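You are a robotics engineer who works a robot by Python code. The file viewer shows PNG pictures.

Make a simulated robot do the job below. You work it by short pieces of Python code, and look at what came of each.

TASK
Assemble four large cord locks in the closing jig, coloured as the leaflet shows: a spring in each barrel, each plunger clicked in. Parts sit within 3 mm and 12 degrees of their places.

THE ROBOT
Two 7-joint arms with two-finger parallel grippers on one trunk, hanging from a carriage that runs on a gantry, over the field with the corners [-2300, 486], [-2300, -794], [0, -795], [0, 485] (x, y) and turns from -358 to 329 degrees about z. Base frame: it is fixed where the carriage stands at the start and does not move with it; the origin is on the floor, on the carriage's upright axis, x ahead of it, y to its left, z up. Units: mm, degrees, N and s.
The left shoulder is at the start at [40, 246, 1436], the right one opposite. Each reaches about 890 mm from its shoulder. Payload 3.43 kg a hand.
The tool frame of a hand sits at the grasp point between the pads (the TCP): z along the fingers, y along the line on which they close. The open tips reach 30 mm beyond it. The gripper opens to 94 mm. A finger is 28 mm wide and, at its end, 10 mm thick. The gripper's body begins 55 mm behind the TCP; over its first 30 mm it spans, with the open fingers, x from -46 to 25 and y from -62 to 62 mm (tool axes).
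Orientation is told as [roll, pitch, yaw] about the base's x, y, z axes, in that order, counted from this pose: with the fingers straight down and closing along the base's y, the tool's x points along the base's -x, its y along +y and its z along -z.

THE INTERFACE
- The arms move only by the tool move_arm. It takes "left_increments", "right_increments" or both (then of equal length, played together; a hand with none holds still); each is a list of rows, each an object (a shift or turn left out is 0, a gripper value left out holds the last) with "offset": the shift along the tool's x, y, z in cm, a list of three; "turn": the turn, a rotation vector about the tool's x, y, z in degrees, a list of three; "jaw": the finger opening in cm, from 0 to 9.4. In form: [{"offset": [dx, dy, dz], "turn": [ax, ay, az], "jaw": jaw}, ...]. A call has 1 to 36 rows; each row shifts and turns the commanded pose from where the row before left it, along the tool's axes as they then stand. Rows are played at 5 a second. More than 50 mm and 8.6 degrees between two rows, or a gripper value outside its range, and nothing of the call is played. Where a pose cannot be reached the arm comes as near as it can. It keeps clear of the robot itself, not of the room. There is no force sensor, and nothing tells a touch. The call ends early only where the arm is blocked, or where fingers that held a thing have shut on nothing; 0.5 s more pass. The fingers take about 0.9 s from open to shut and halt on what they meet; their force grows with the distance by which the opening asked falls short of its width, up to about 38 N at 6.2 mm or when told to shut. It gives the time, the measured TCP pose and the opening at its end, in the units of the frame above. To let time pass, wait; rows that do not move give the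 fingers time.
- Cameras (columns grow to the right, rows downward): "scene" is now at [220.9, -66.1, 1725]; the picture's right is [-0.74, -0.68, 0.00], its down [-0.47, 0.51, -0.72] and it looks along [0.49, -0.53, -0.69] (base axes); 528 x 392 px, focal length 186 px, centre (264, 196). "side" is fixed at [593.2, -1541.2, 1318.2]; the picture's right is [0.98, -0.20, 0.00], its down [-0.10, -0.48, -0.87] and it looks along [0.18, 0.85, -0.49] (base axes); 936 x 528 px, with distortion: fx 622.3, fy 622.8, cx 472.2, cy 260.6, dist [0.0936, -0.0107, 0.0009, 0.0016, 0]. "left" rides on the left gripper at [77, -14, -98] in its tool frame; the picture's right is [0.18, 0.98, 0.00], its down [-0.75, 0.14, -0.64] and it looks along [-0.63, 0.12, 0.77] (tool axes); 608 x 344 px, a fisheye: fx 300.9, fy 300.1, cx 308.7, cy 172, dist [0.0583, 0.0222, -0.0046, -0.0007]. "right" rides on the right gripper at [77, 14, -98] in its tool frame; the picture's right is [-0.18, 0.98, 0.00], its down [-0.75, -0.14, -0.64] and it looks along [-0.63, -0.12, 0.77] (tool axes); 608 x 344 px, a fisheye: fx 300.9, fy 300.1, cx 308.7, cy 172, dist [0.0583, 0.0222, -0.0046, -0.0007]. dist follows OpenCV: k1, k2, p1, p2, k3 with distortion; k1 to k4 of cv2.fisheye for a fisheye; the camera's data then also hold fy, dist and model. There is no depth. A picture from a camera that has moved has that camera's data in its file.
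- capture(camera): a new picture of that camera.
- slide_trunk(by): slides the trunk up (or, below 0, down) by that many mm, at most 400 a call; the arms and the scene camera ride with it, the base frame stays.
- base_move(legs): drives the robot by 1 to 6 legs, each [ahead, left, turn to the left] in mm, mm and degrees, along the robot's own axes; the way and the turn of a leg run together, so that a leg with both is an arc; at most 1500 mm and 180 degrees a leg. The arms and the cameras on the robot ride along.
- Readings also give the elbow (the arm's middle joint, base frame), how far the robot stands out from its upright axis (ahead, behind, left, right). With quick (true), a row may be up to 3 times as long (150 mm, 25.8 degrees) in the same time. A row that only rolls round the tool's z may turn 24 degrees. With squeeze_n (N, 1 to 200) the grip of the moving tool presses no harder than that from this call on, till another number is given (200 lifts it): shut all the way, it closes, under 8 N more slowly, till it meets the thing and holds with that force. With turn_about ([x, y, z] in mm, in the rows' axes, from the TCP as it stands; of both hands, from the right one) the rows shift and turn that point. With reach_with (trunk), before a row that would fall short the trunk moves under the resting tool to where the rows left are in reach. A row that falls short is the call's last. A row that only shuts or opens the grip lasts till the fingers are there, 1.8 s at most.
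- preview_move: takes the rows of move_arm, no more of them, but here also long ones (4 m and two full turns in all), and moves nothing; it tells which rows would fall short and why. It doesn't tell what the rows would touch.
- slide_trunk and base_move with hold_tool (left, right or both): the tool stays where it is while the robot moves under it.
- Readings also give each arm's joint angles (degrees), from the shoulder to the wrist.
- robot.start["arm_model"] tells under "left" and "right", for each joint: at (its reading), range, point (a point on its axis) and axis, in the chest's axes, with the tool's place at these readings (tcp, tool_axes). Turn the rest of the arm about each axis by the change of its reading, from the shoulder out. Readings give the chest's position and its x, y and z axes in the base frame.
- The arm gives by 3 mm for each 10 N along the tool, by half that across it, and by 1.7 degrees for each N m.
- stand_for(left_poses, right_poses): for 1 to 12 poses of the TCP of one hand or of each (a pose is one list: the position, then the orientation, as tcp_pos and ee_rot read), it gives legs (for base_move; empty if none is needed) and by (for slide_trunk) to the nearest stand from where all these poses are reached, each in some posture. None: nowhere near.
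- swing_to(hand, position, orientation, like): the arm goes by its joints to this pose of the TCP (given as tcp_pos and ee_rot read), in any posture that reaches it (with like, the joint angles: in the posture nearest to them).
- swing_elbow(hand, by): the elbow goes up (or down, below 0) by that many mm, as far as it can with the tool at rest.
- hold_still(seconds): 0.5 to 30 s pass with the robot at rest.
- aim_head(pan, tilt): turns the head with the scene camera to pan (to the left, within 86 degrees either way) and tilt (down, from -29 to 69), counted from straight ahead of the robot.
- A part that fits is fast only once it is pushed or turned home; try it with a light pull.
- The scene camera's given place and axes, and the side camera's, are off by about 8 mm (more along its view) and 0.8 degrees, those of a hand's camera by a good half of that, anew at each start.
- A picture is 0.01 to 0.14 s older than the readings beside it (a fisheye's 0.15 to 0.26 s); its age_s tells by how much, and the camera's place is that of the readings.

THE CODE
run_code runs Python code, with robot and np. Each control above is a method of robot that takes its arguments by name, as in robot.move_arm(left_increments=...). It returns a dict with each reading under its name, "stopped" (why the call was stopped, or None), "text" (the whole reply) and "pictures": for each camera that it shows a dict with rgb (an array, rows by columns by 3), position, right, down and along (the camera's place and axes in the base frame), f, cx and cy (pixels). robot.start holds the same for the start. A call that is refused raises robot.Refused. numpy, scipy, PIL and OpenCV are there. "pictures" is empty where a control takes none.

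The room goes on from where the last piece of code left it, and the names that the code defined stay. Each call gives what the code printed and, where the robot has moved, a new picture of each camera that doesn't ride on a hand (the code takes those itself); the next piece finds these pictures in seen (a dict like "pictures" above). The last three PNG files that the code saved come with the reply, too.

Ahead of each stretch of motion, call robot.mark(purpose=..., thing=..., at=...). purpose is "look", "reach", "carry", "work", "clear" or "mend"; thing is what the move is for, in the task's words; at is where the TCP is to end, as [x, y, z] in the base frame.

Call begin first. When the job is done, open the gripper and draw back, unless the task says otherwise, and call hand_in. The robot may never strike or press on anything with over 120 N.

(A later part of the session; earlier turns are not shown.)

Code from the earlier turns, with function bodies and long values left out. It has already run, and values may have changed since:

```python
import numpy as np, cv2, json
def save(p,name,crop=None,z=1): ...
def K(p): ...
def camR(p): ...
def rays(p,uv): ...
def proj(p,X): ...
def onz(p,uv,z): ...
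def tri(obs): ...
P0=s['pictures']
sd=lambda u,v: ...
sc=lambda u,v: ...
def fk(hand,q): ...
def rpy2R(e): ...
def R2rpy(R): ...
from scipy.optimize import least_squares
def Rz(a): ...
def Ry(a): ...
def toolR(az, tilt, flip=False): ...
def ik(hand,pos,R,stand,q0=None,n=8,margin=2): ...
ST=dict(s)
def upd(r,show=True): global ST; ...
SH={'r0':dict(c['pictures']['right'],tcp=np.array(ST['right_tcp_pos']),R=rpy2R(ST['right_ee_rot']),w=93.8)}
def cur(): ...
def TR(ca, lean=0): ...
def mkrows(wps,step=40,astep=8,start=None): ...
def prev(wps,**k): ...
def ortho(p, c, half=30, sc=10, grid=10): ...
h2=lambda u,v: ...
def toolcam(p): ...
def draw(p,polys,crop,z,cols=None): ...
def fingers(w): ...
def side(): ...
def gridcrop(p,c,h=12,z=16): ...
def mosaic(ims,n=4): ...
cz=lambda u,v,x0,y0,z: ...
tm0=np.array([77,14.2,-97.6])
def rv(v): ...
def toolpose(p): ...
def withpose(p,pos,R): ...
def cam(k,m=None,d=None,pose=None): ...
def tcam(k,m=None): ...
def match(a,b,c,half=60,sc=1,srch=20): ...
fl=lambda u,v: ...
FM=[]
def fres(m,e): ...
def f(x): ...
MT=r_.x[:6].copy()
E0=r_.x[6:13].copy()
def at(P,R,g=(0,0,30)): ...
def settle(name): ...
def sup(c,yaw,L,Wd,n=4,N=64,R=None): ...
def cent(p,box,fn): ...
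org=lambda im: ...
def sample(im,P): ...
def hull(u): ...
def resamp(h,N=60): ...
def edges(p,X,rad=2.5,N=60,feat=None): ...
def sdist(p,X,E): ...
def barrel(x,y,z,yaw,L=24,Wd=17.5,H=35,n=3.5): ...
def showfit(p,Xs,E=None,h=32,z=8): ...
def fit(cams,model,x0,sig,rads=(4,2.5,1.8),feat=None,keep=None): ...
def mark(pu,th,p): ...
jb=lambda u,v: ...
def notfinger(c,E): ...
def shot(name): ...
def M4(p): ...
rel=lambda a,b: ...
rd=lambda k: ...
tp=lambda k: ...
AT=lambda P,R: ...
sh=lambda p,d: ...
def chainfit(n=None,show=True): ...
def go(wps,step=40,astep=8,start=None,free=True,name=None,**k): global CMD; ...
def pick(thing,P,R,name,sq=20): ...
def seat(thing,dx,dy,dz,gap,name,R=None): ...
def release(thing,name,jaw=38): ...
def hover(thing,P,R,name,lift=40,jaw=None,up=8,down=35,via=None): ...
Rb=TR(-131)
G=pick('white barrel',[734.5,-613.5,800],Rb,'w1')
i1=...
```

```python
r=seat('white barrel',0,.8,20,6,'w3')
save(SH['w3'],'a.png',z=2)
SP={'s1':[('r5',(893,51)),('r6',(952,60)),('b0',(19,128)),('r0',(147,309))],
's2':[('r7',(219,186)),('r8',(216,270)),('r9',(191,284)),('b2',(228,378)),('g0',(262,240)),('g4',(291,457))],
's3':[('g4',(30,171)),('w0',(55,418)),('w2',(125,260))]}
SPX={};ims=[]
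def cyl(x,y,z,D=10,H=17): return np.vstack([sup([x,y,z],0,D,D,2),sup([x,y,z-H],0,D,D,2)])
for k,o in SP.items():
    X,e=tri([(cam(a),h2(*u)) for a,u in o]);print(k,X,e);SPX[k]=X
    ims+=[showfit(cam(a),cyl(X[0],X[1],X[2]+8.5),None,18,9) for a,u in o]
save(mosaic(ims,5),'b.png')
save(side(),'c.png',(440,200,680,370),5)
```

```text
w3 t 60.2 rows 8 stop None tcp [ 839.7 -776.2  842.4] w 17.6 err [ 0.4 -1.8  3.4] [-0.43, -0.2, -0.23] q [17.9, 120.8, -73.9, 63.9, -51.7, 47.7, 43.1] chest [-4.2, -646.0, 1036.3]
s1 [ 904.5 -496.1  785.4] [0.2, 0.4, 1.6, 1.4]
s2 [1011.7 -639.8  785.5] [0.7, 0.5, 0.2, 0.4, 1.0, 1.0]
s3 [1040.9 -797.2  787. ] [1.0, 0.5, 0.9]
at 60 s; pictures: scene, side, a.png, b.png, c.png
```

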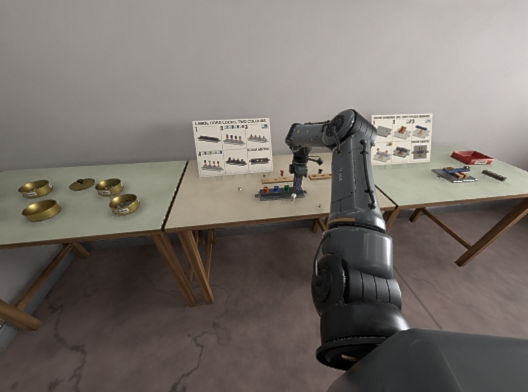

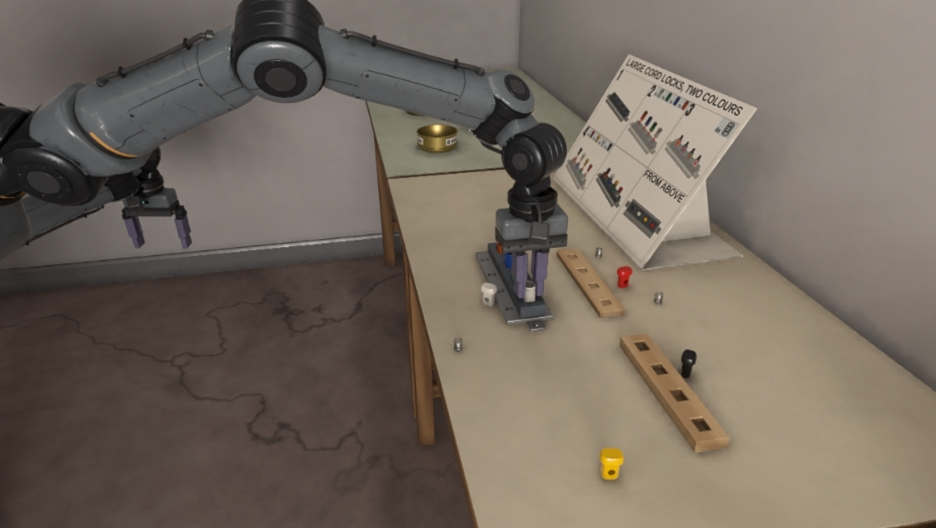

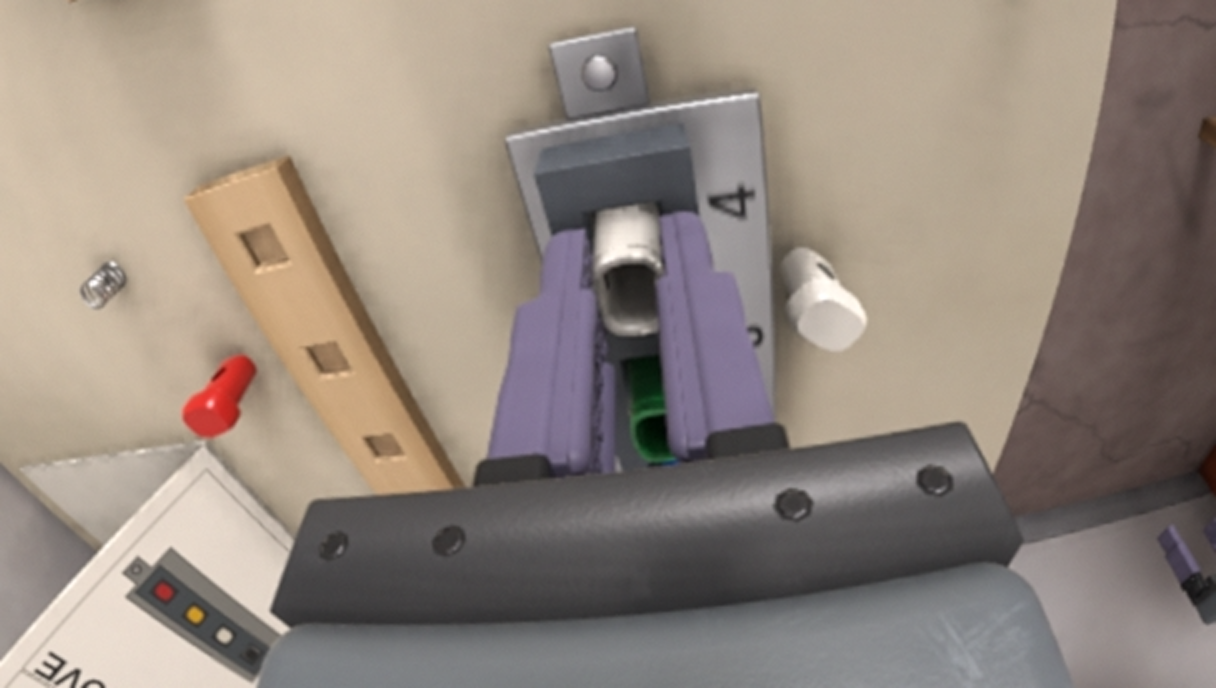

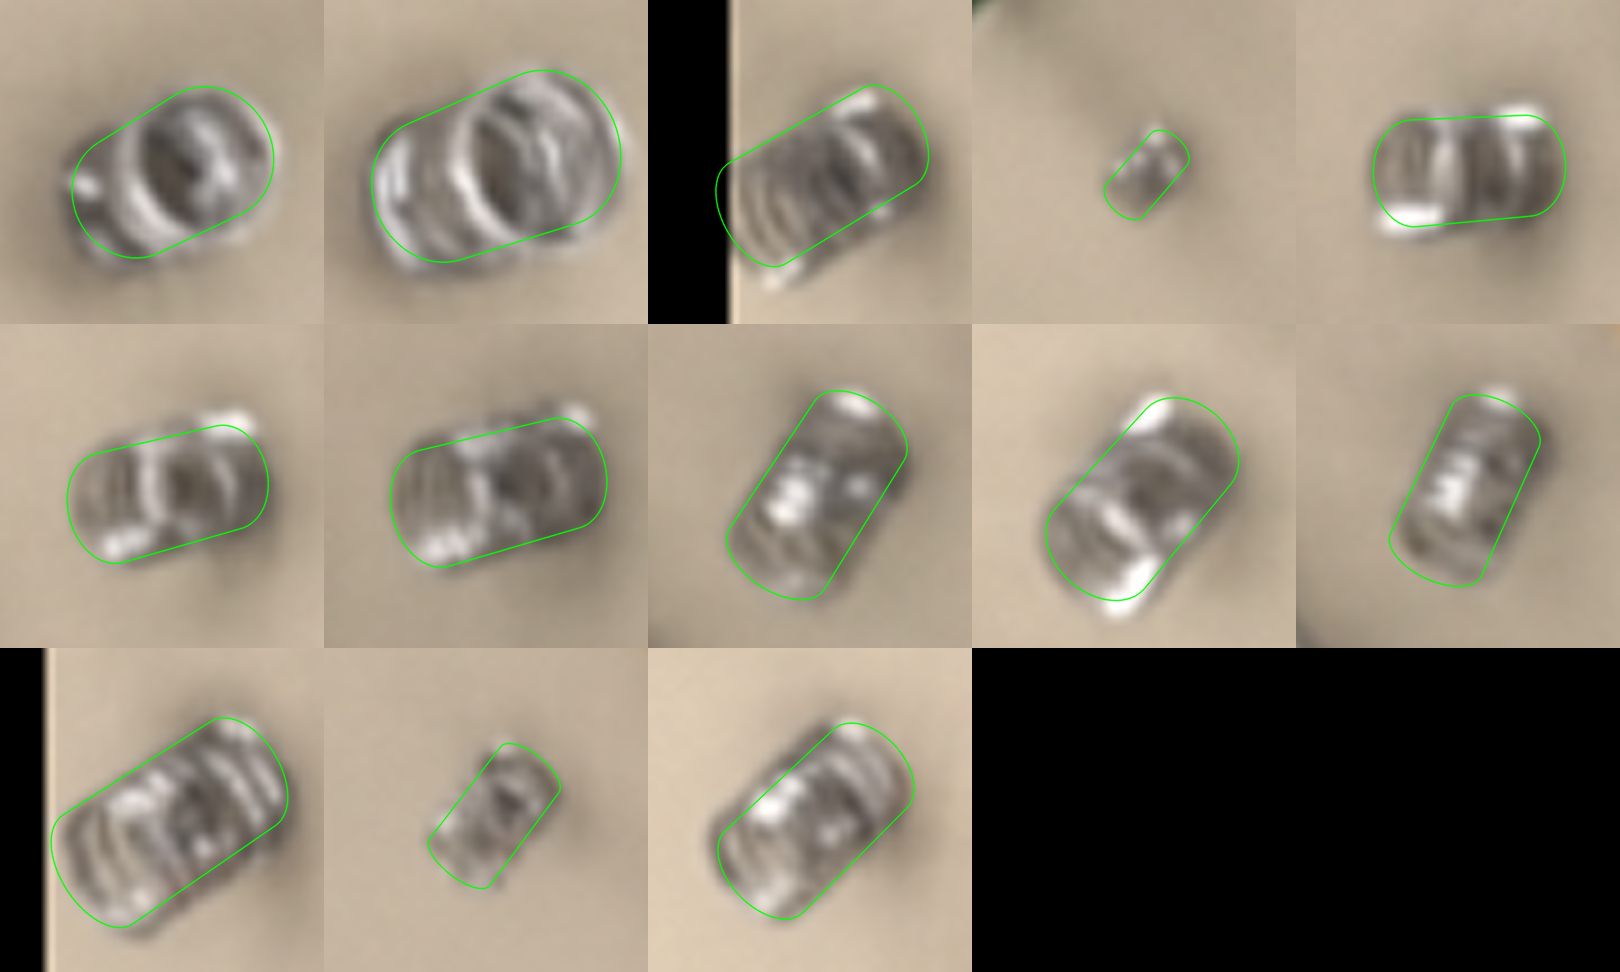

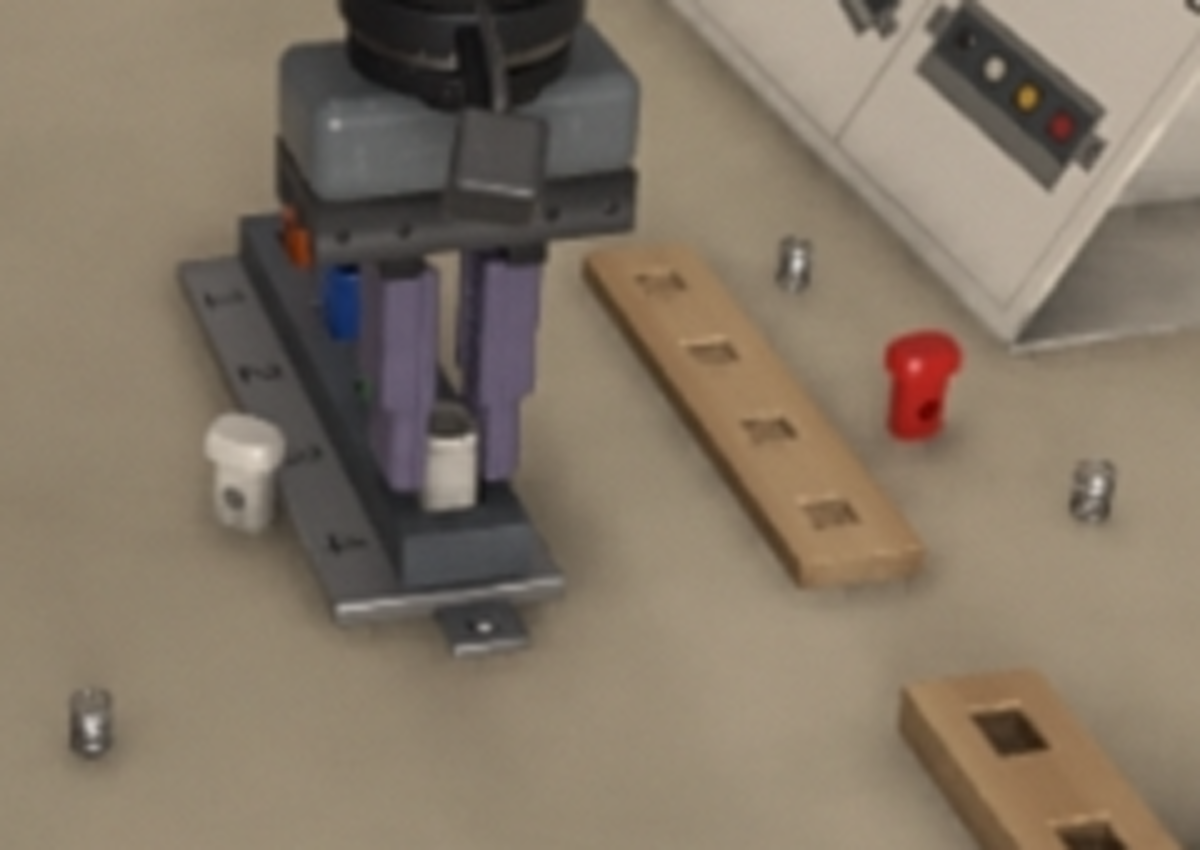

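```python
s5=lambda u,v:cz(u,v,440,200,5)
OB={k:[(a,h2(*u)) for a,u in o] for k,o in dict(SP,
scA=[('r5',(1129,79)),('r6',(1203,107)),('g0',(722,15)),('r0',(125,210))],
scB=[('w2',(599,56)),('w3',(599,72))],
pc1=[('w2',(746,76)),('w3',(758,95)),('w0',(71,38))],pc2=[('w2',(514,117)),('w3',(506,138))],
pc3=[('r7',(742,210)),('r8',(765,312)),('r9',(777,328)),('r0',(139,177))],
ra1=[('r7',(312,146)),('r8',(311,235)),('r9',(289,246)),('b2',(322,355)),('g0',(315,138)),('g4',(381,445)),('w0',(309,473))],
ra2=[('r7',(294,26)),('r8',(287,105)),('r9',(263,108)),('b2',(254,242)),('g0',(201,47)),('g4',(324,356)),('w0',(223,430)),('w2',(392,415)),('w3',(383,446))],
ra3=[('b2',(181,102)),('g4',(259,243)),('w0',(140,384)),('w2',(340,328)),('w3',(326,358))],
ra4=[('g4',(189,104)),('w0',(60,338)),('w2',(281,219)),('w3',(262,246))],
lfA=[('r0',(218,479)),('r2',(122,208)),('r5',(223,151)),('r6',(177,149))],
lfB=[('r7',(124,87)),('r8',(113,158)),('r9',(85,166)),('b2',(71,276)),('g4',(141,365)),('w2',(219,417))]).items()}
for k,u in dict(s1=sd(353,189),s2=s5(794,263),s3=s5(1092,491),scB=s5(484,628),pc1=s5(337,610),pc2=s5(563,580),pc3=s5(179,263),ra1=s5(661,282),ra2=s5(713,351),ra3=s5(769,429),ra4=s5(832,513),lfA=sd(460,55),lfB=s5(1011,343)).items(): OB[k].append(('side',u))
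keys=sorted({a for o in OB.values() for a,u in o}-{'side'});names=list(OB)
X0=np.array([tri([(cam(a),u) for a,u in OB[k] if a!='side']+[(P0['side'],OB[k][-1][1])])[0] for k in names])
def sidecam(d,p=None): return withpose(p or P0['side'],P0['side']['position']+d[:3],rv(d[3:])@camR(P0['side']))
def f(x):
    m=x[:6];o=fres(m,x[6:13])+list(m[:3]/4)+list(m[3:]/.35);ds=x[13:19];o+=list(ds[:3]/8)+list(ds[3:]/.6)
    ks=keys+['s0'];D={k:x[19+6*i:25+6*i] for i,k in enumerate(ks)};X=x[19+6*len(ks):].reshape(-1,3)+X0
    for k,d in D.items(): w=3 if k in('b0','g0','r5') else 1;o+=list(d[:3]/.5/w)+list(d[3:]/.07/w)
    C={k:cam(k,m,D[k]) for k in ks};C['side']=sidecam(ds)
    for a,ua,b,ub in FM: o+=list((onz(C[a],ua,0)-onz(C[b],ub,0))[0,:2]/2.5)
    for k,x_ in zip(names,X):
        for a,u in OB[k]: o+=list((proj(C[a],x_)[0]-u)/.5)
    return np.array(o)
r_=least_squares(f,np.r_[MT,E0,np.zeros(6+6*(len(keys)+1)+X0.size)],loss='soft_l1',max_nfev=30)
print(r_.x[:19].round(2).tolist(),r_.cost,len(r_.fun),np.sqrt(np.diag(np.linalg.inv(r_.jac.T@r_.jac)))[:6].round(2).tolist())
XX=dict(zip(names,r_.x[-X0.size:].reshape(-1,3)+X0));print(XX)
MT1=r_.x[:6].copy();DS=r_.x[13:19].copy();zs=np.mean([XX[k][2] for k in('s1','s2','s3')])
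print('s4',onz(sidecam(DS),s5(91,722),zs))
```

```text
[11.84, -2.16, -10.77, -0.33, -0.4, 0.04, 14.22, -1.51, 2.37, 26.0, 40.28, 22.09, -67.7, -10.26, -2.93, -0.96, 0.24, -0.12, -0.8] 931.8490179338212 300 [1.27, 0.3, 1.79, 0.07, 0.08, 0.1]
{'s1': array([ 899.4, -500.4,  793.3]), 's2': array([1013.9, -641.1,  789.3]), 's3': array([1044.6, -800.6,  790.2]), 'scA': array([ 777.6, -647. ,  803.3]), 'scB': array([ 839.8, -823. ,  782.7]), 'pc1': array([ 797.8, -810.9,  788.6]), 'pc2': array([ 869.2, -810.8,  787.2]), 'pc3': array([ 798.3, -590.4,  788. ]), 'ra1': array([ 961.1, -646. ,  791.4]), 'ra2': array([ 960.8, -696.7,  791.6]), 'ra3': array([ 960.9, -747.2,  791.2]), 'ra4': array([ 960.9, -797.3,  790.5]), 'lfA': array([1051.2, -283.3,  787.3]), 'lfB': array([1065.5, -703.4,  785. ])}
s4 [[ 715.8 -853.6  790.9]]
at 60 s; pictures: none, as the robot has not moved
```

```python
X0=np.array([tri([(cam(a) if a!='side' else P0['side'],u) for a,u in OB[k]])[0] for k in names])
r_=least_squares(f,np.r_[MT,E0,np.zeros(6+6*(len(keys)+1)+X0.size)],max_nfev=8)
r_=least_squares(f,r_.x,loss='soft_l1',max_nfev=8)
print(r_.x[:19].round(2).tolist(),r_.cost,len(r_.fun),np.sqrt(np.diag(np.linalg.inv(r_.jac.T@r_.jac)))[:6].round(2).tolist(),np.abs(r_.fun).max())
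XX=dict(zip(names,r_.x[-X0.size:].reshape(-1,3)+X0));print(XX)
MT1=r_.x[:6].copy();DS=r_.x[13:19].copy();zs=np.mean([XX[k][2] for k in('s1','s2','s3')])
print('s4',onz(sidecam(DS),s5(91,722),zs))
for k,d in zip(keys,r_.x[19:19+6*len(keys)].reshape(-1,6)): print(k,d.round(2).tolist())
```

```text
[8.5, -2.39, -5.94, -0.22, -0.34, 0.03, 13.64, 0.01, 0.69, 24.38, 39.21, 21.51, -63.91, -5.34, -0.16, 0.3, 0.07, 0.17, -0.62] 36.39426784100465 300 [0.67, 0.2, 0.9, 0.06, 0.07, 0.07] 4.858434837091371
{'s1': array([ 904.6, -496.3,  787.6]), 's2': array([1012.2, -640.1,  786.8]), 's3': array([1044.1, -797.7,  786.9]), 'scA': array([ 840.3, -577.9,  784.6]), 'scB': array([ 840.2, -820.3,  780.5]), 'pc1': array([ 798.6, -808.2,  785.5]), 'pc2': array([ 869. , -808.4,  785.4]), 'pc3': array([ 799.3, -589.8,  785.1]), 'ra1': array([ 960.2, -644.5,  788.4]), 'ra2': array([ 960. , -694.7,  788.4]), 'ra3': array([ 960.3, -744.8,  788.1]), 'ra4': array([ 960.4, -794.6,  787.4]), 'lfA': array([1048.3, -281.2,  784.6]), 'lfB': array([1064.1, -701.4,  781.9])}
s4 [[ 716.5 -848.8  787.1]]
b0 [-0.39, 0.02, -0.45, 0.03, 0.03, -0.02]
b2 [-0.08, -0.16, 0.02, 0.0, -0.0, -0.03]
g0 [-0.67, 0.21, 0.5, -0.04, 0.07, 0.13]
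g4 [0.28, -0.44, 0.69, -0.01, -0.05, -0.0]
r0 [0.1, -0.15, 0.35, -0.02, -0.03, 0.01]
r2 [0.0, -0.23, -0.16, -0.03, 0.02, -0.02]
r5 [-0.17, 0.32, 0.96, 0.04, -0.04, -0.03]
r6 [0.07, 0.11, -0.17, 0.01, -0.01, -0.01]
r7 [-0.33, -0.28, -0.26, -0.0, 0.03, -0.0]
r8 [0.46, 0.07, -0.07, 0.0, -0.01, 0.01]
r9 [-0.11, 0.1, 0.15, 0.0, 0.01, -0.03]
w0 [-0.45, 0.64, -0.11, 0.01, 0.01, 0.04]
w2 [0.11, 0.02, -0.16, 0.01, -0.01, -0.0]
w3 [0.02, 0.43, -0.08, 0.0, 0.0, 0.01]
at 60 s; pictures: none, as the robot has not moved
```

```python
MT=(MT+2*MT1)/3
release('white barrel','w4',jaw=32)
save(hover('spring',[716.5,-848.8,808],TR(-90),'p0',lift=38,up=16,down=20),'a.png',z=2)
def sprview(k,x,y,z=795.5):
    return mosaic([ortho(cam(k),[x,y,z],12.5,20,2.5),ortho(cam(k),[x,y,z-17],12.5,20,2.5),showfit(cam(k),[cyl(x,y,z,11),sup([x,y,z],0,11,11,2)],None,25,10)],3)
save(sprview('p0',716.5,-848.8),'b.png')
```

```text
w4 t 61.2 rows 1 stop None tcp [ 839.1 -774.   840.3] w 32.5 err [-0.2  0.4  1.3] [0.19, 0.18, -0.12] q [17.9, 120.4, -74.0, 63.4, -51.6, 48.5, 42.9] chest [-4.4, -644.7, 1034.5]
10 every row is in reach
p0 t 63.0 rows 9 stop None tcp [ 717.9 -849.7  840.8] w 32.5 err [ 1.4 -0.9  2.8] [0.07, -0.03, 0.23] q [37.2, 141.1, -90.3, 93.9, -47.8, 35.8, 43.2] chest [-4.9, -644.8, 1036.1]
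at 63 s; pictures: scene, side, a.png, b.png
```

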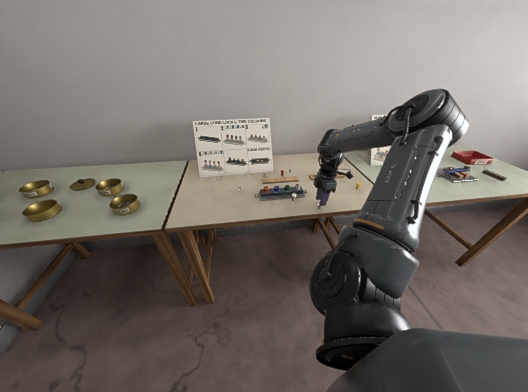

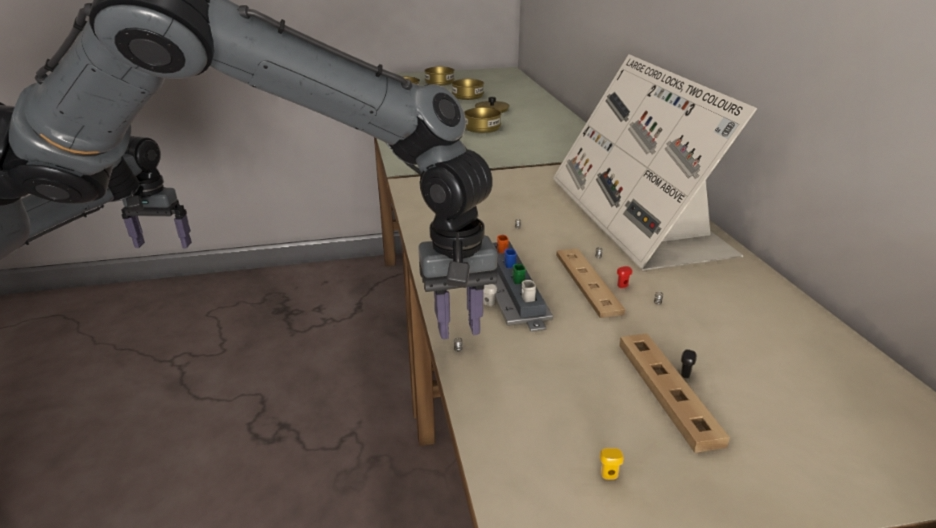

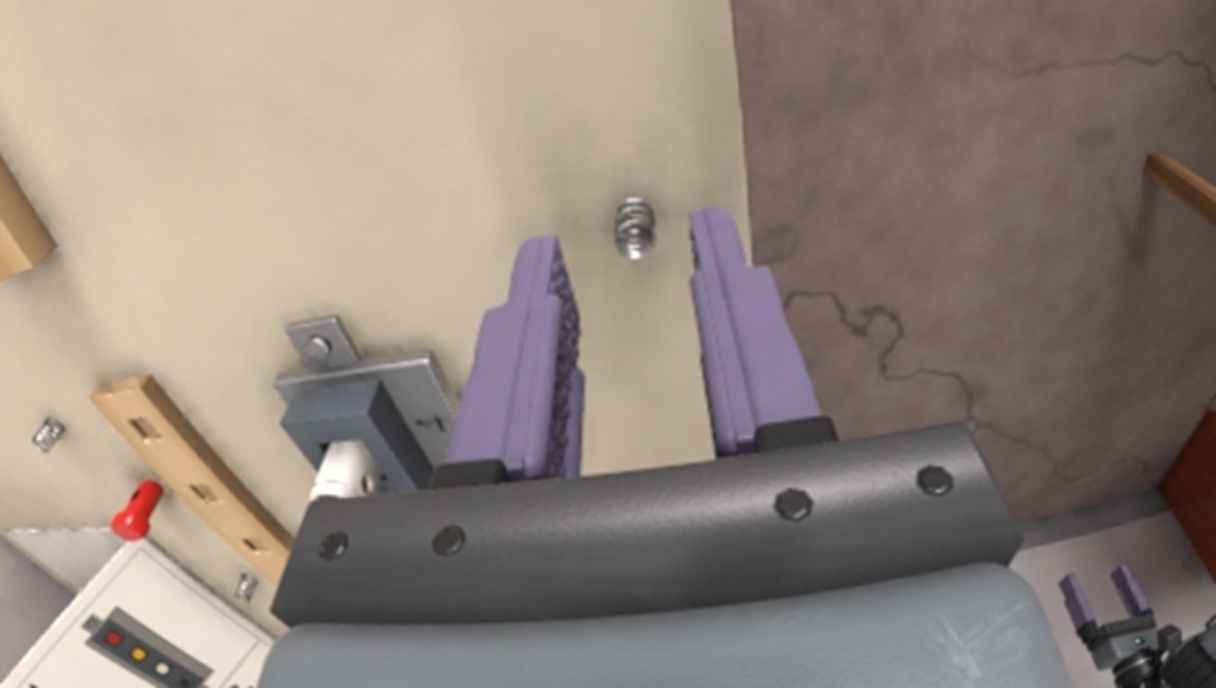

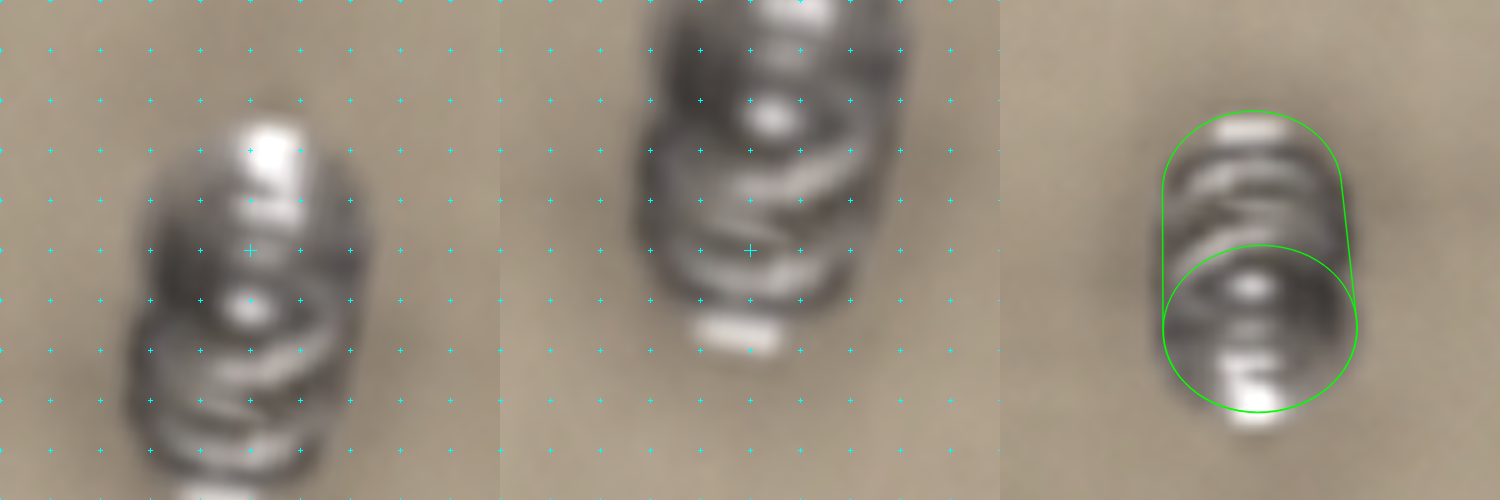

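```python
def blend(k,a=.5):
    c=chainfit(8,False);m=SH[k]['tp'];return c[0]*(1-a)+m[0]*a,c[1]
def pick(k,thing,P,R,name,sq=20,a=.6):
    G=at(P,R);mark('reach',thing,G);st=blend(k,a);h=st[0][2]-G[2]
    go([(G+[0,0,h*.55],R),(G+[0,0,3],R),(G,R),(G,R,0)],start=st,name=name,squeeze_n=sq);return G
Rb=TR(-90);G=pick('p0','spring',[716.8,-848.4,789],Rb,'p1',sq=7)
save(SH['p1'],'a.png',z=2);save(sprview('p1',716.8,-848.4),'b.png');save(side(),'c.png',(425,305,495,375),12)
```

```text
p1 t 65.9 rows 4 stop None tcp [ 715.8 -849.2  818.7] w 11.5 err [-1.  -0.8 -0.3] [-0.01, 0.09, 0.24] q [38.9, 139.4, -92.4, 94.3, -46.5, 33.4, 43.9] chest [-5.1, -644.9, 1036.1]
at 66 s; pictures: scene, side, a.png, b.png, c.png
```

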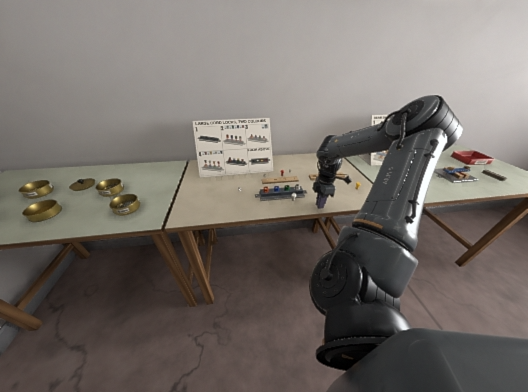

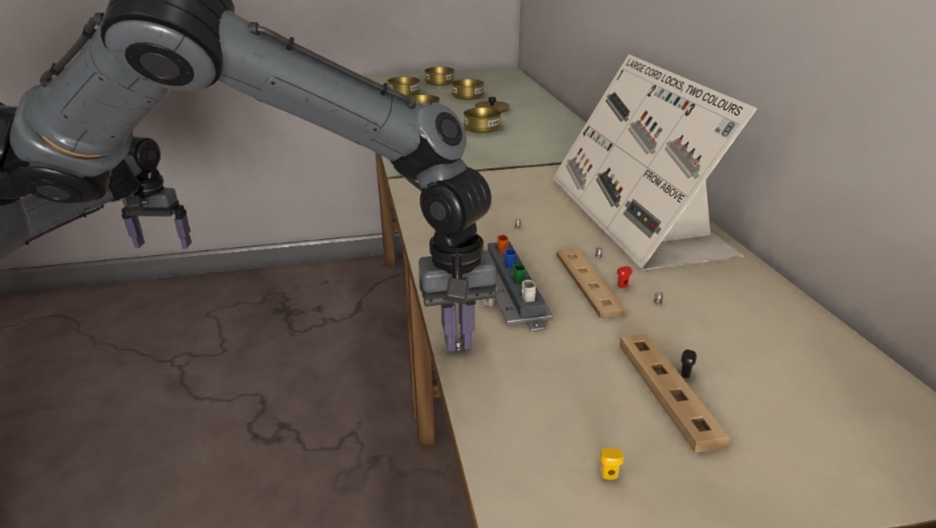

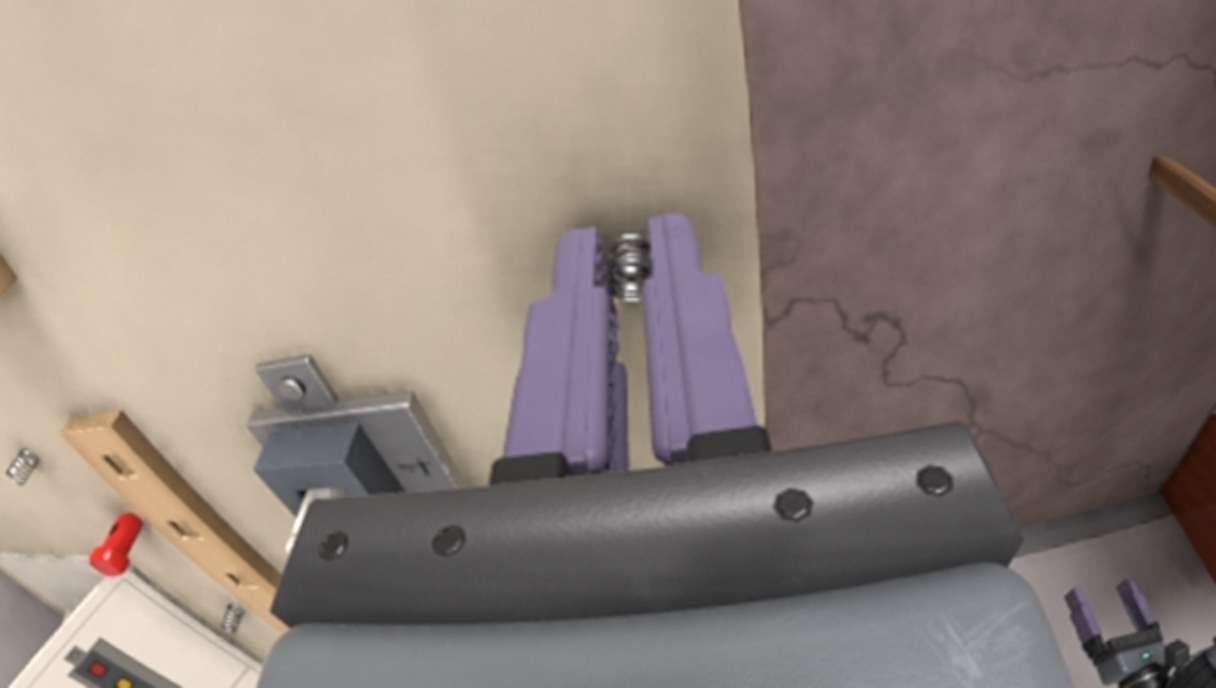

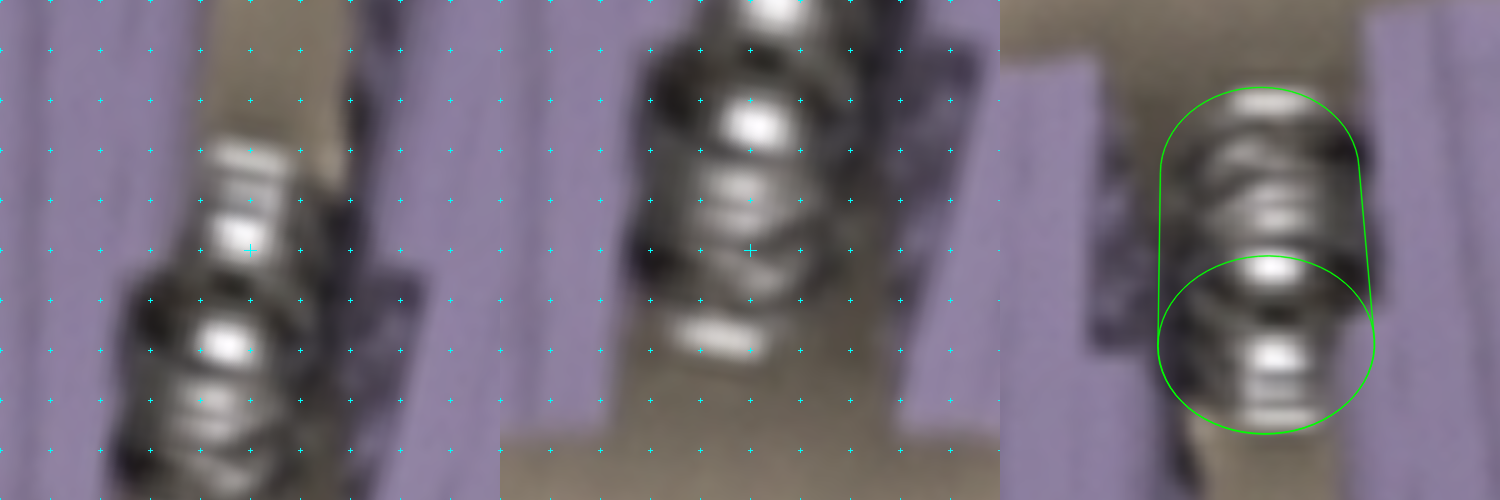

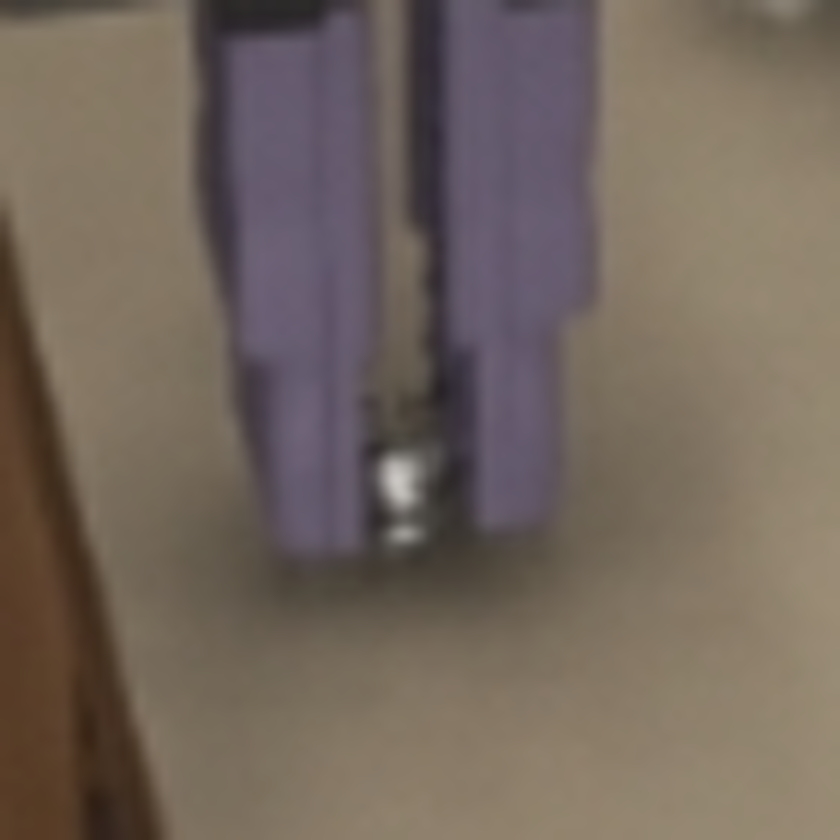

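```python
BP={1:(840.6,-620.8),2:(840.4,-672.3),3:(840.0,-723.8),4:(839.9,-775.4)};ZB=826.3
def carry(thing,H,R1,name,lift=55,over=12,via=None,back=14):
    t,R=st=chainfit(8,False);d=(H-t)*[1,1,0];d/=np.linalg.norm(d)
    W=[(t+[0,0,15],R),(t+[0,0,lift]+8*d,R)]+(via or [])+[(H-back*d+[0,0,over],R1),(H+[0,0,3],R1),(H,R1),(H,R1),(H,R1),(H,R1)]
    pr=prev(W+[(H-[0,0,25],R1)],start=st)
    if 'every row' not in pr['text']: raise RuntimeError('out of reach')
    mark('carry',thing,H);go(W,start=st,name=name);return SH[name]
save(carry('spring',at([839.9,-776.2,841],Rb),Rb,'p2',lift=45),'a.png',z=2)
t1=SH['p2']['tp'][0];dz=t1[2]-SH['p1']['tp'][0][2];print(778.5+dz)
save(mosaic([ortho(cam('p2'),[*BP[4],ZB],15,20,2.5),ortho(cam('p2'),[*BP[4],778.5+dz],15,20,2.5)],2),'b.png');save(side(),'c.png',(495,250,565,320),12)
```

```text
12 every row is in reach
p2 t 68.2 rows 11 stop None tcp [ 839.  -776.3  871. ] w 11.5 err [-0.9 -0.1  0. ] [0.02, 0.11, 0.22] q [14.9, 123.1, -72.7, 62.9, -52.1, 52.0, 41.7] chest [-5.1, -644.9, 1036.1]
830.8289709756368
at 68 s; pictures: scene, side, a.png, b.png, c.png
```

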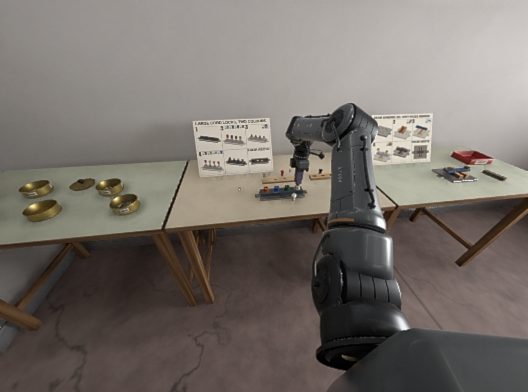

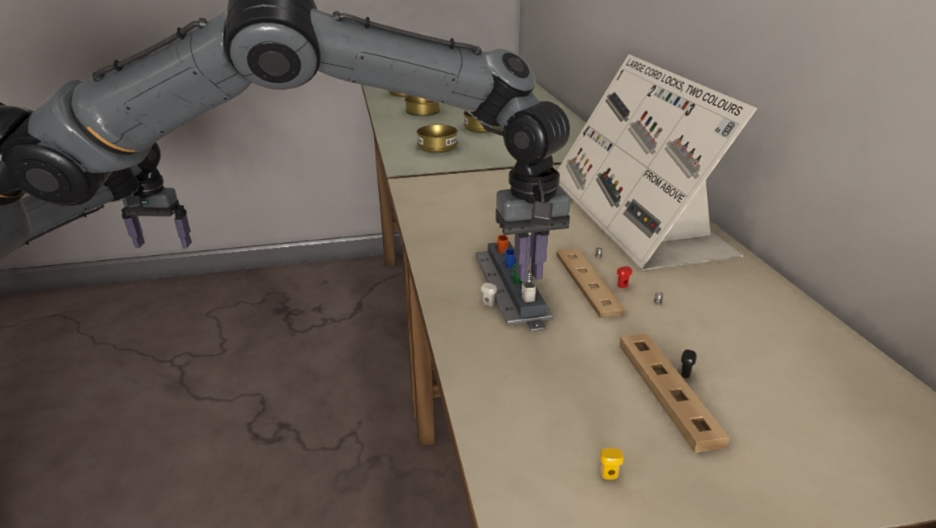

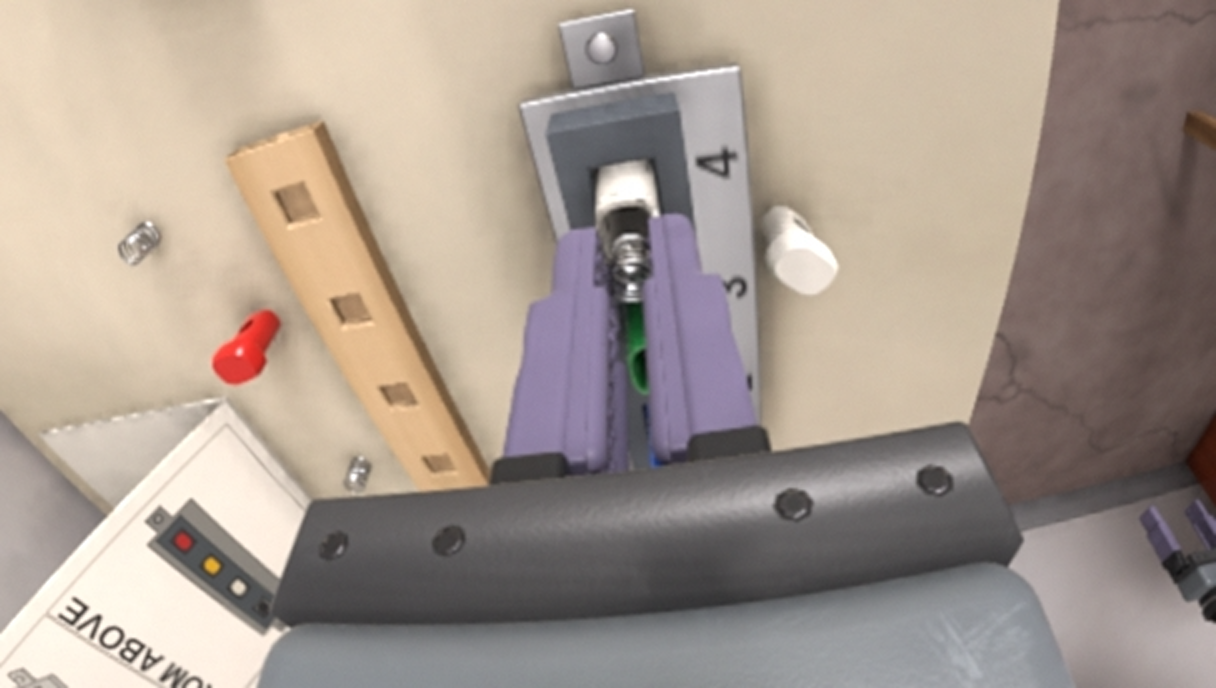

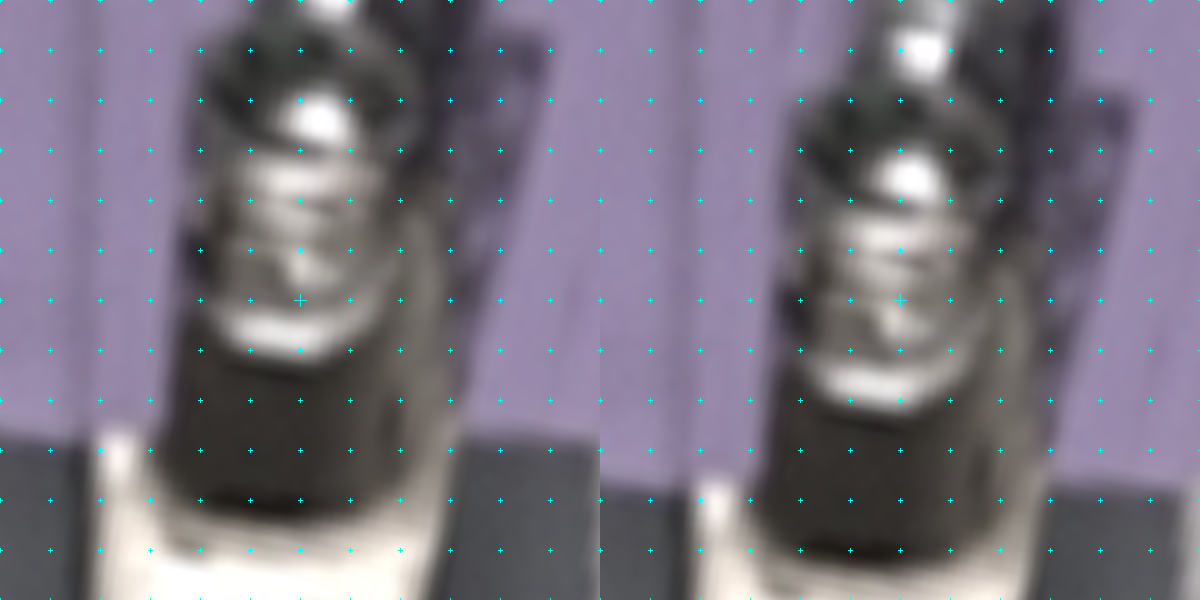

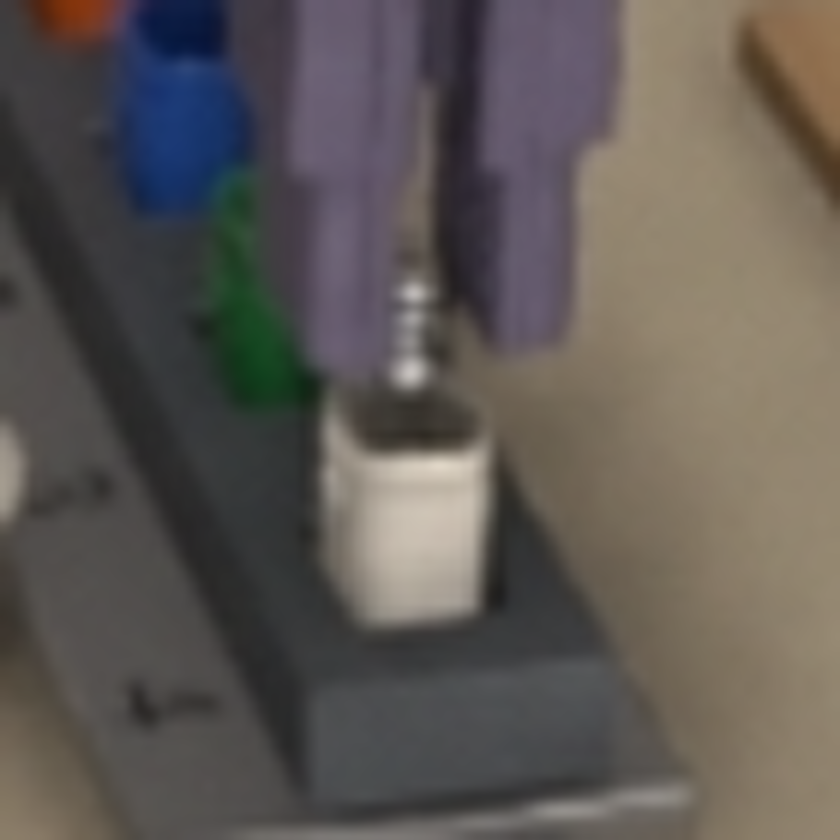

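```python
r=seat('spring',0.1,-1.0,13.2,4.5,'p3')
t1=SH['p3']['tp'][0];dz=t1[2]-SH['p1']['tp'][0][2];print(778.5+dz)
save(mosaic([ortho(cam('p3'),[*BP[4],ZB],15,20,2.5),ortho(cam('p3'),[*BP[4],795.5+dz],15,20,2.5),ortho(cam('p3'),[*BP[4],803],15,20,2.5)],3),'b.png');save(side(),'c.png',(495,250,565,320),12)
```

```text
p3 t 69.7 rows 7 stop None tcp [ 839.5 -777.2  858.3] w 11.5 err [-0.5  0.   0.5] [0.11, -0.02, 0.23] q [16.7, 122.1, -73.7, 63.5, -51.6, 50.1, 42.2] chest [-4.5, -644.9, 1036.1]
818.1470842802717
at 70 s; pictures: scene, side, b.png, c.png
```

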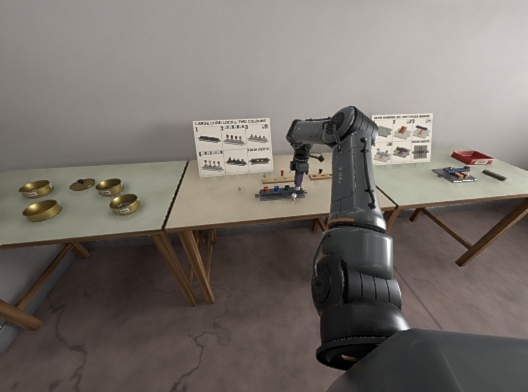

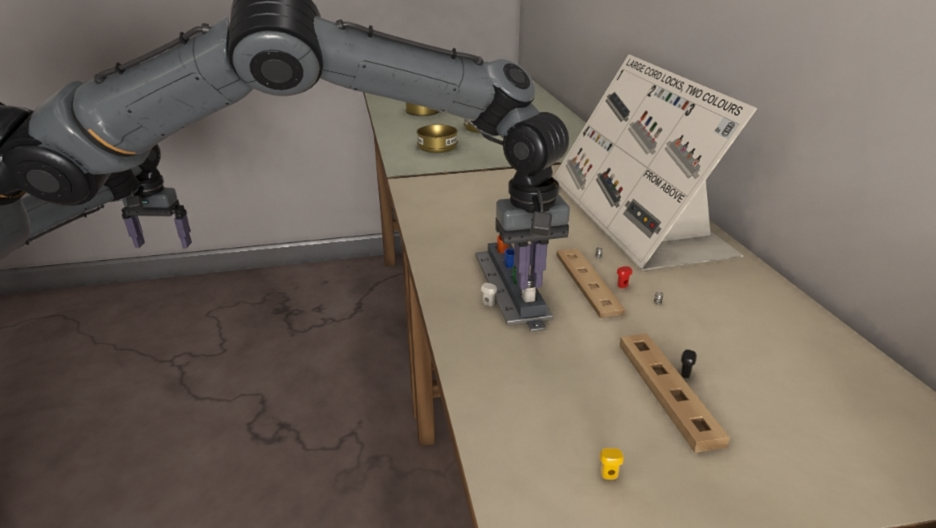

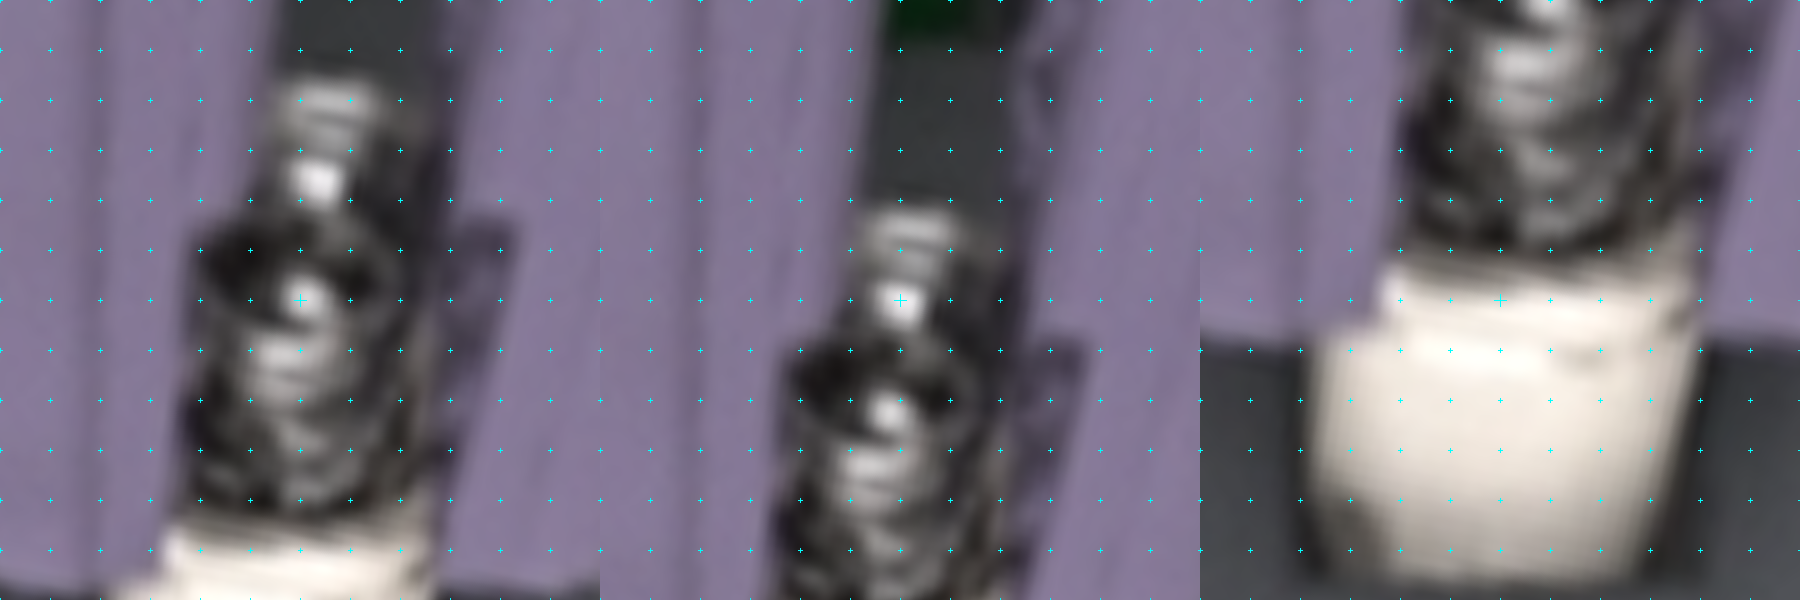

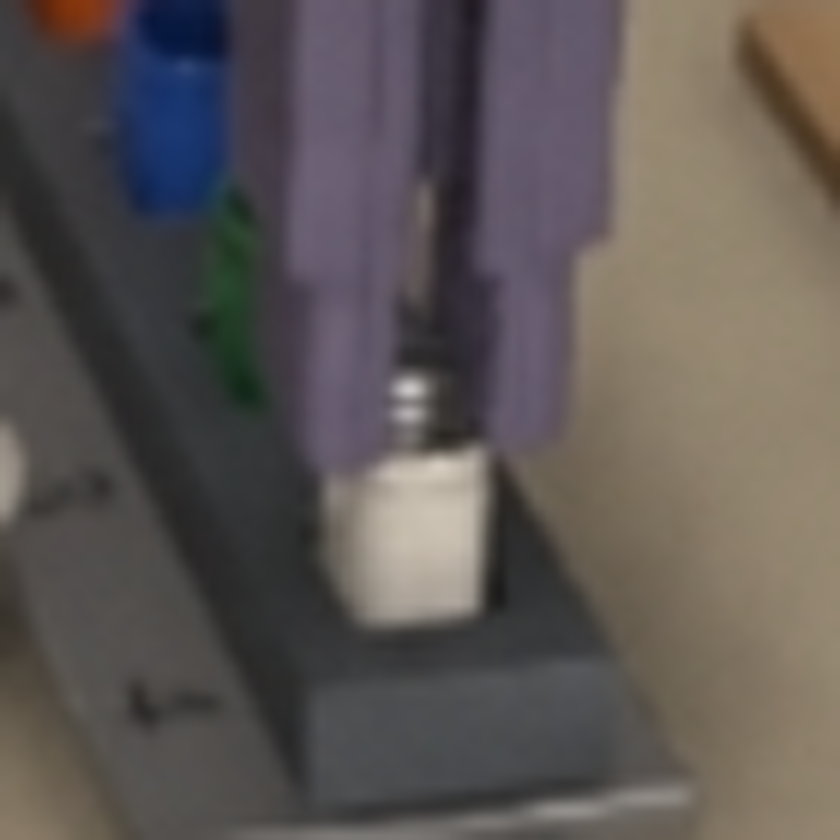

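```python
release('spring','p4',jaw=30)
CN=(-13.3,0,30)
Ra=TR(-45,33);Pa=at([852,-774,858],Ra);R3=TR(-10,45);H3=at([1044,-797.7,806],R3,CN)
t,R=st=chainfit(8,False)
print(Pa+Ra@(tm0+MT[:3]))
W=[(t+[0,0,12],R),(Pa,Ra),(Pa,Ra),(Pa,Ra)]
pr=prev(W+[(H3+[-14,2,22],R3),(H3,R3),(H3-[0,0,20],R3)],start=st)
if 'every row' in pr['text']:
    mark('reach','spring',H3);go(W,start=st,name='p5')
    save(SH['p5'],'a.png',z=2)
    save(mosaic([ortho(cam('p5'),[*BP[4],z],15,20,2.5) for z in(ZB,810)],2),'b.png')
```

```text
p4 t 70.5 rows 1 stop None tcp [ 839.4 -777.5  856.6] w 30.0 err [-0.6 -0.3 -1.2] [0.11, -0.03, 0.27] q [16.6, 121.9, -73.7, 63.4, -51.5, 50.1, 42.2] chest [-5.2, -644.9, 1036.0]
[ 842.9 -781.5 1015.9]
17 every row is in reach
p5 t 72.7 rows 10 stop None tcp [ 838.9 -762.   882.8] w 30.0 err [-1.5  0.5 -0.4] [-0.06, -0.19, -0.25] q [1.8, 135.4, -67.2, 91.3, -41.4, 14.2, 22.4] chest [-5.2, -645.3, 1036.7]
at 73 s; pictures: scene, side, a.png, b.png
```

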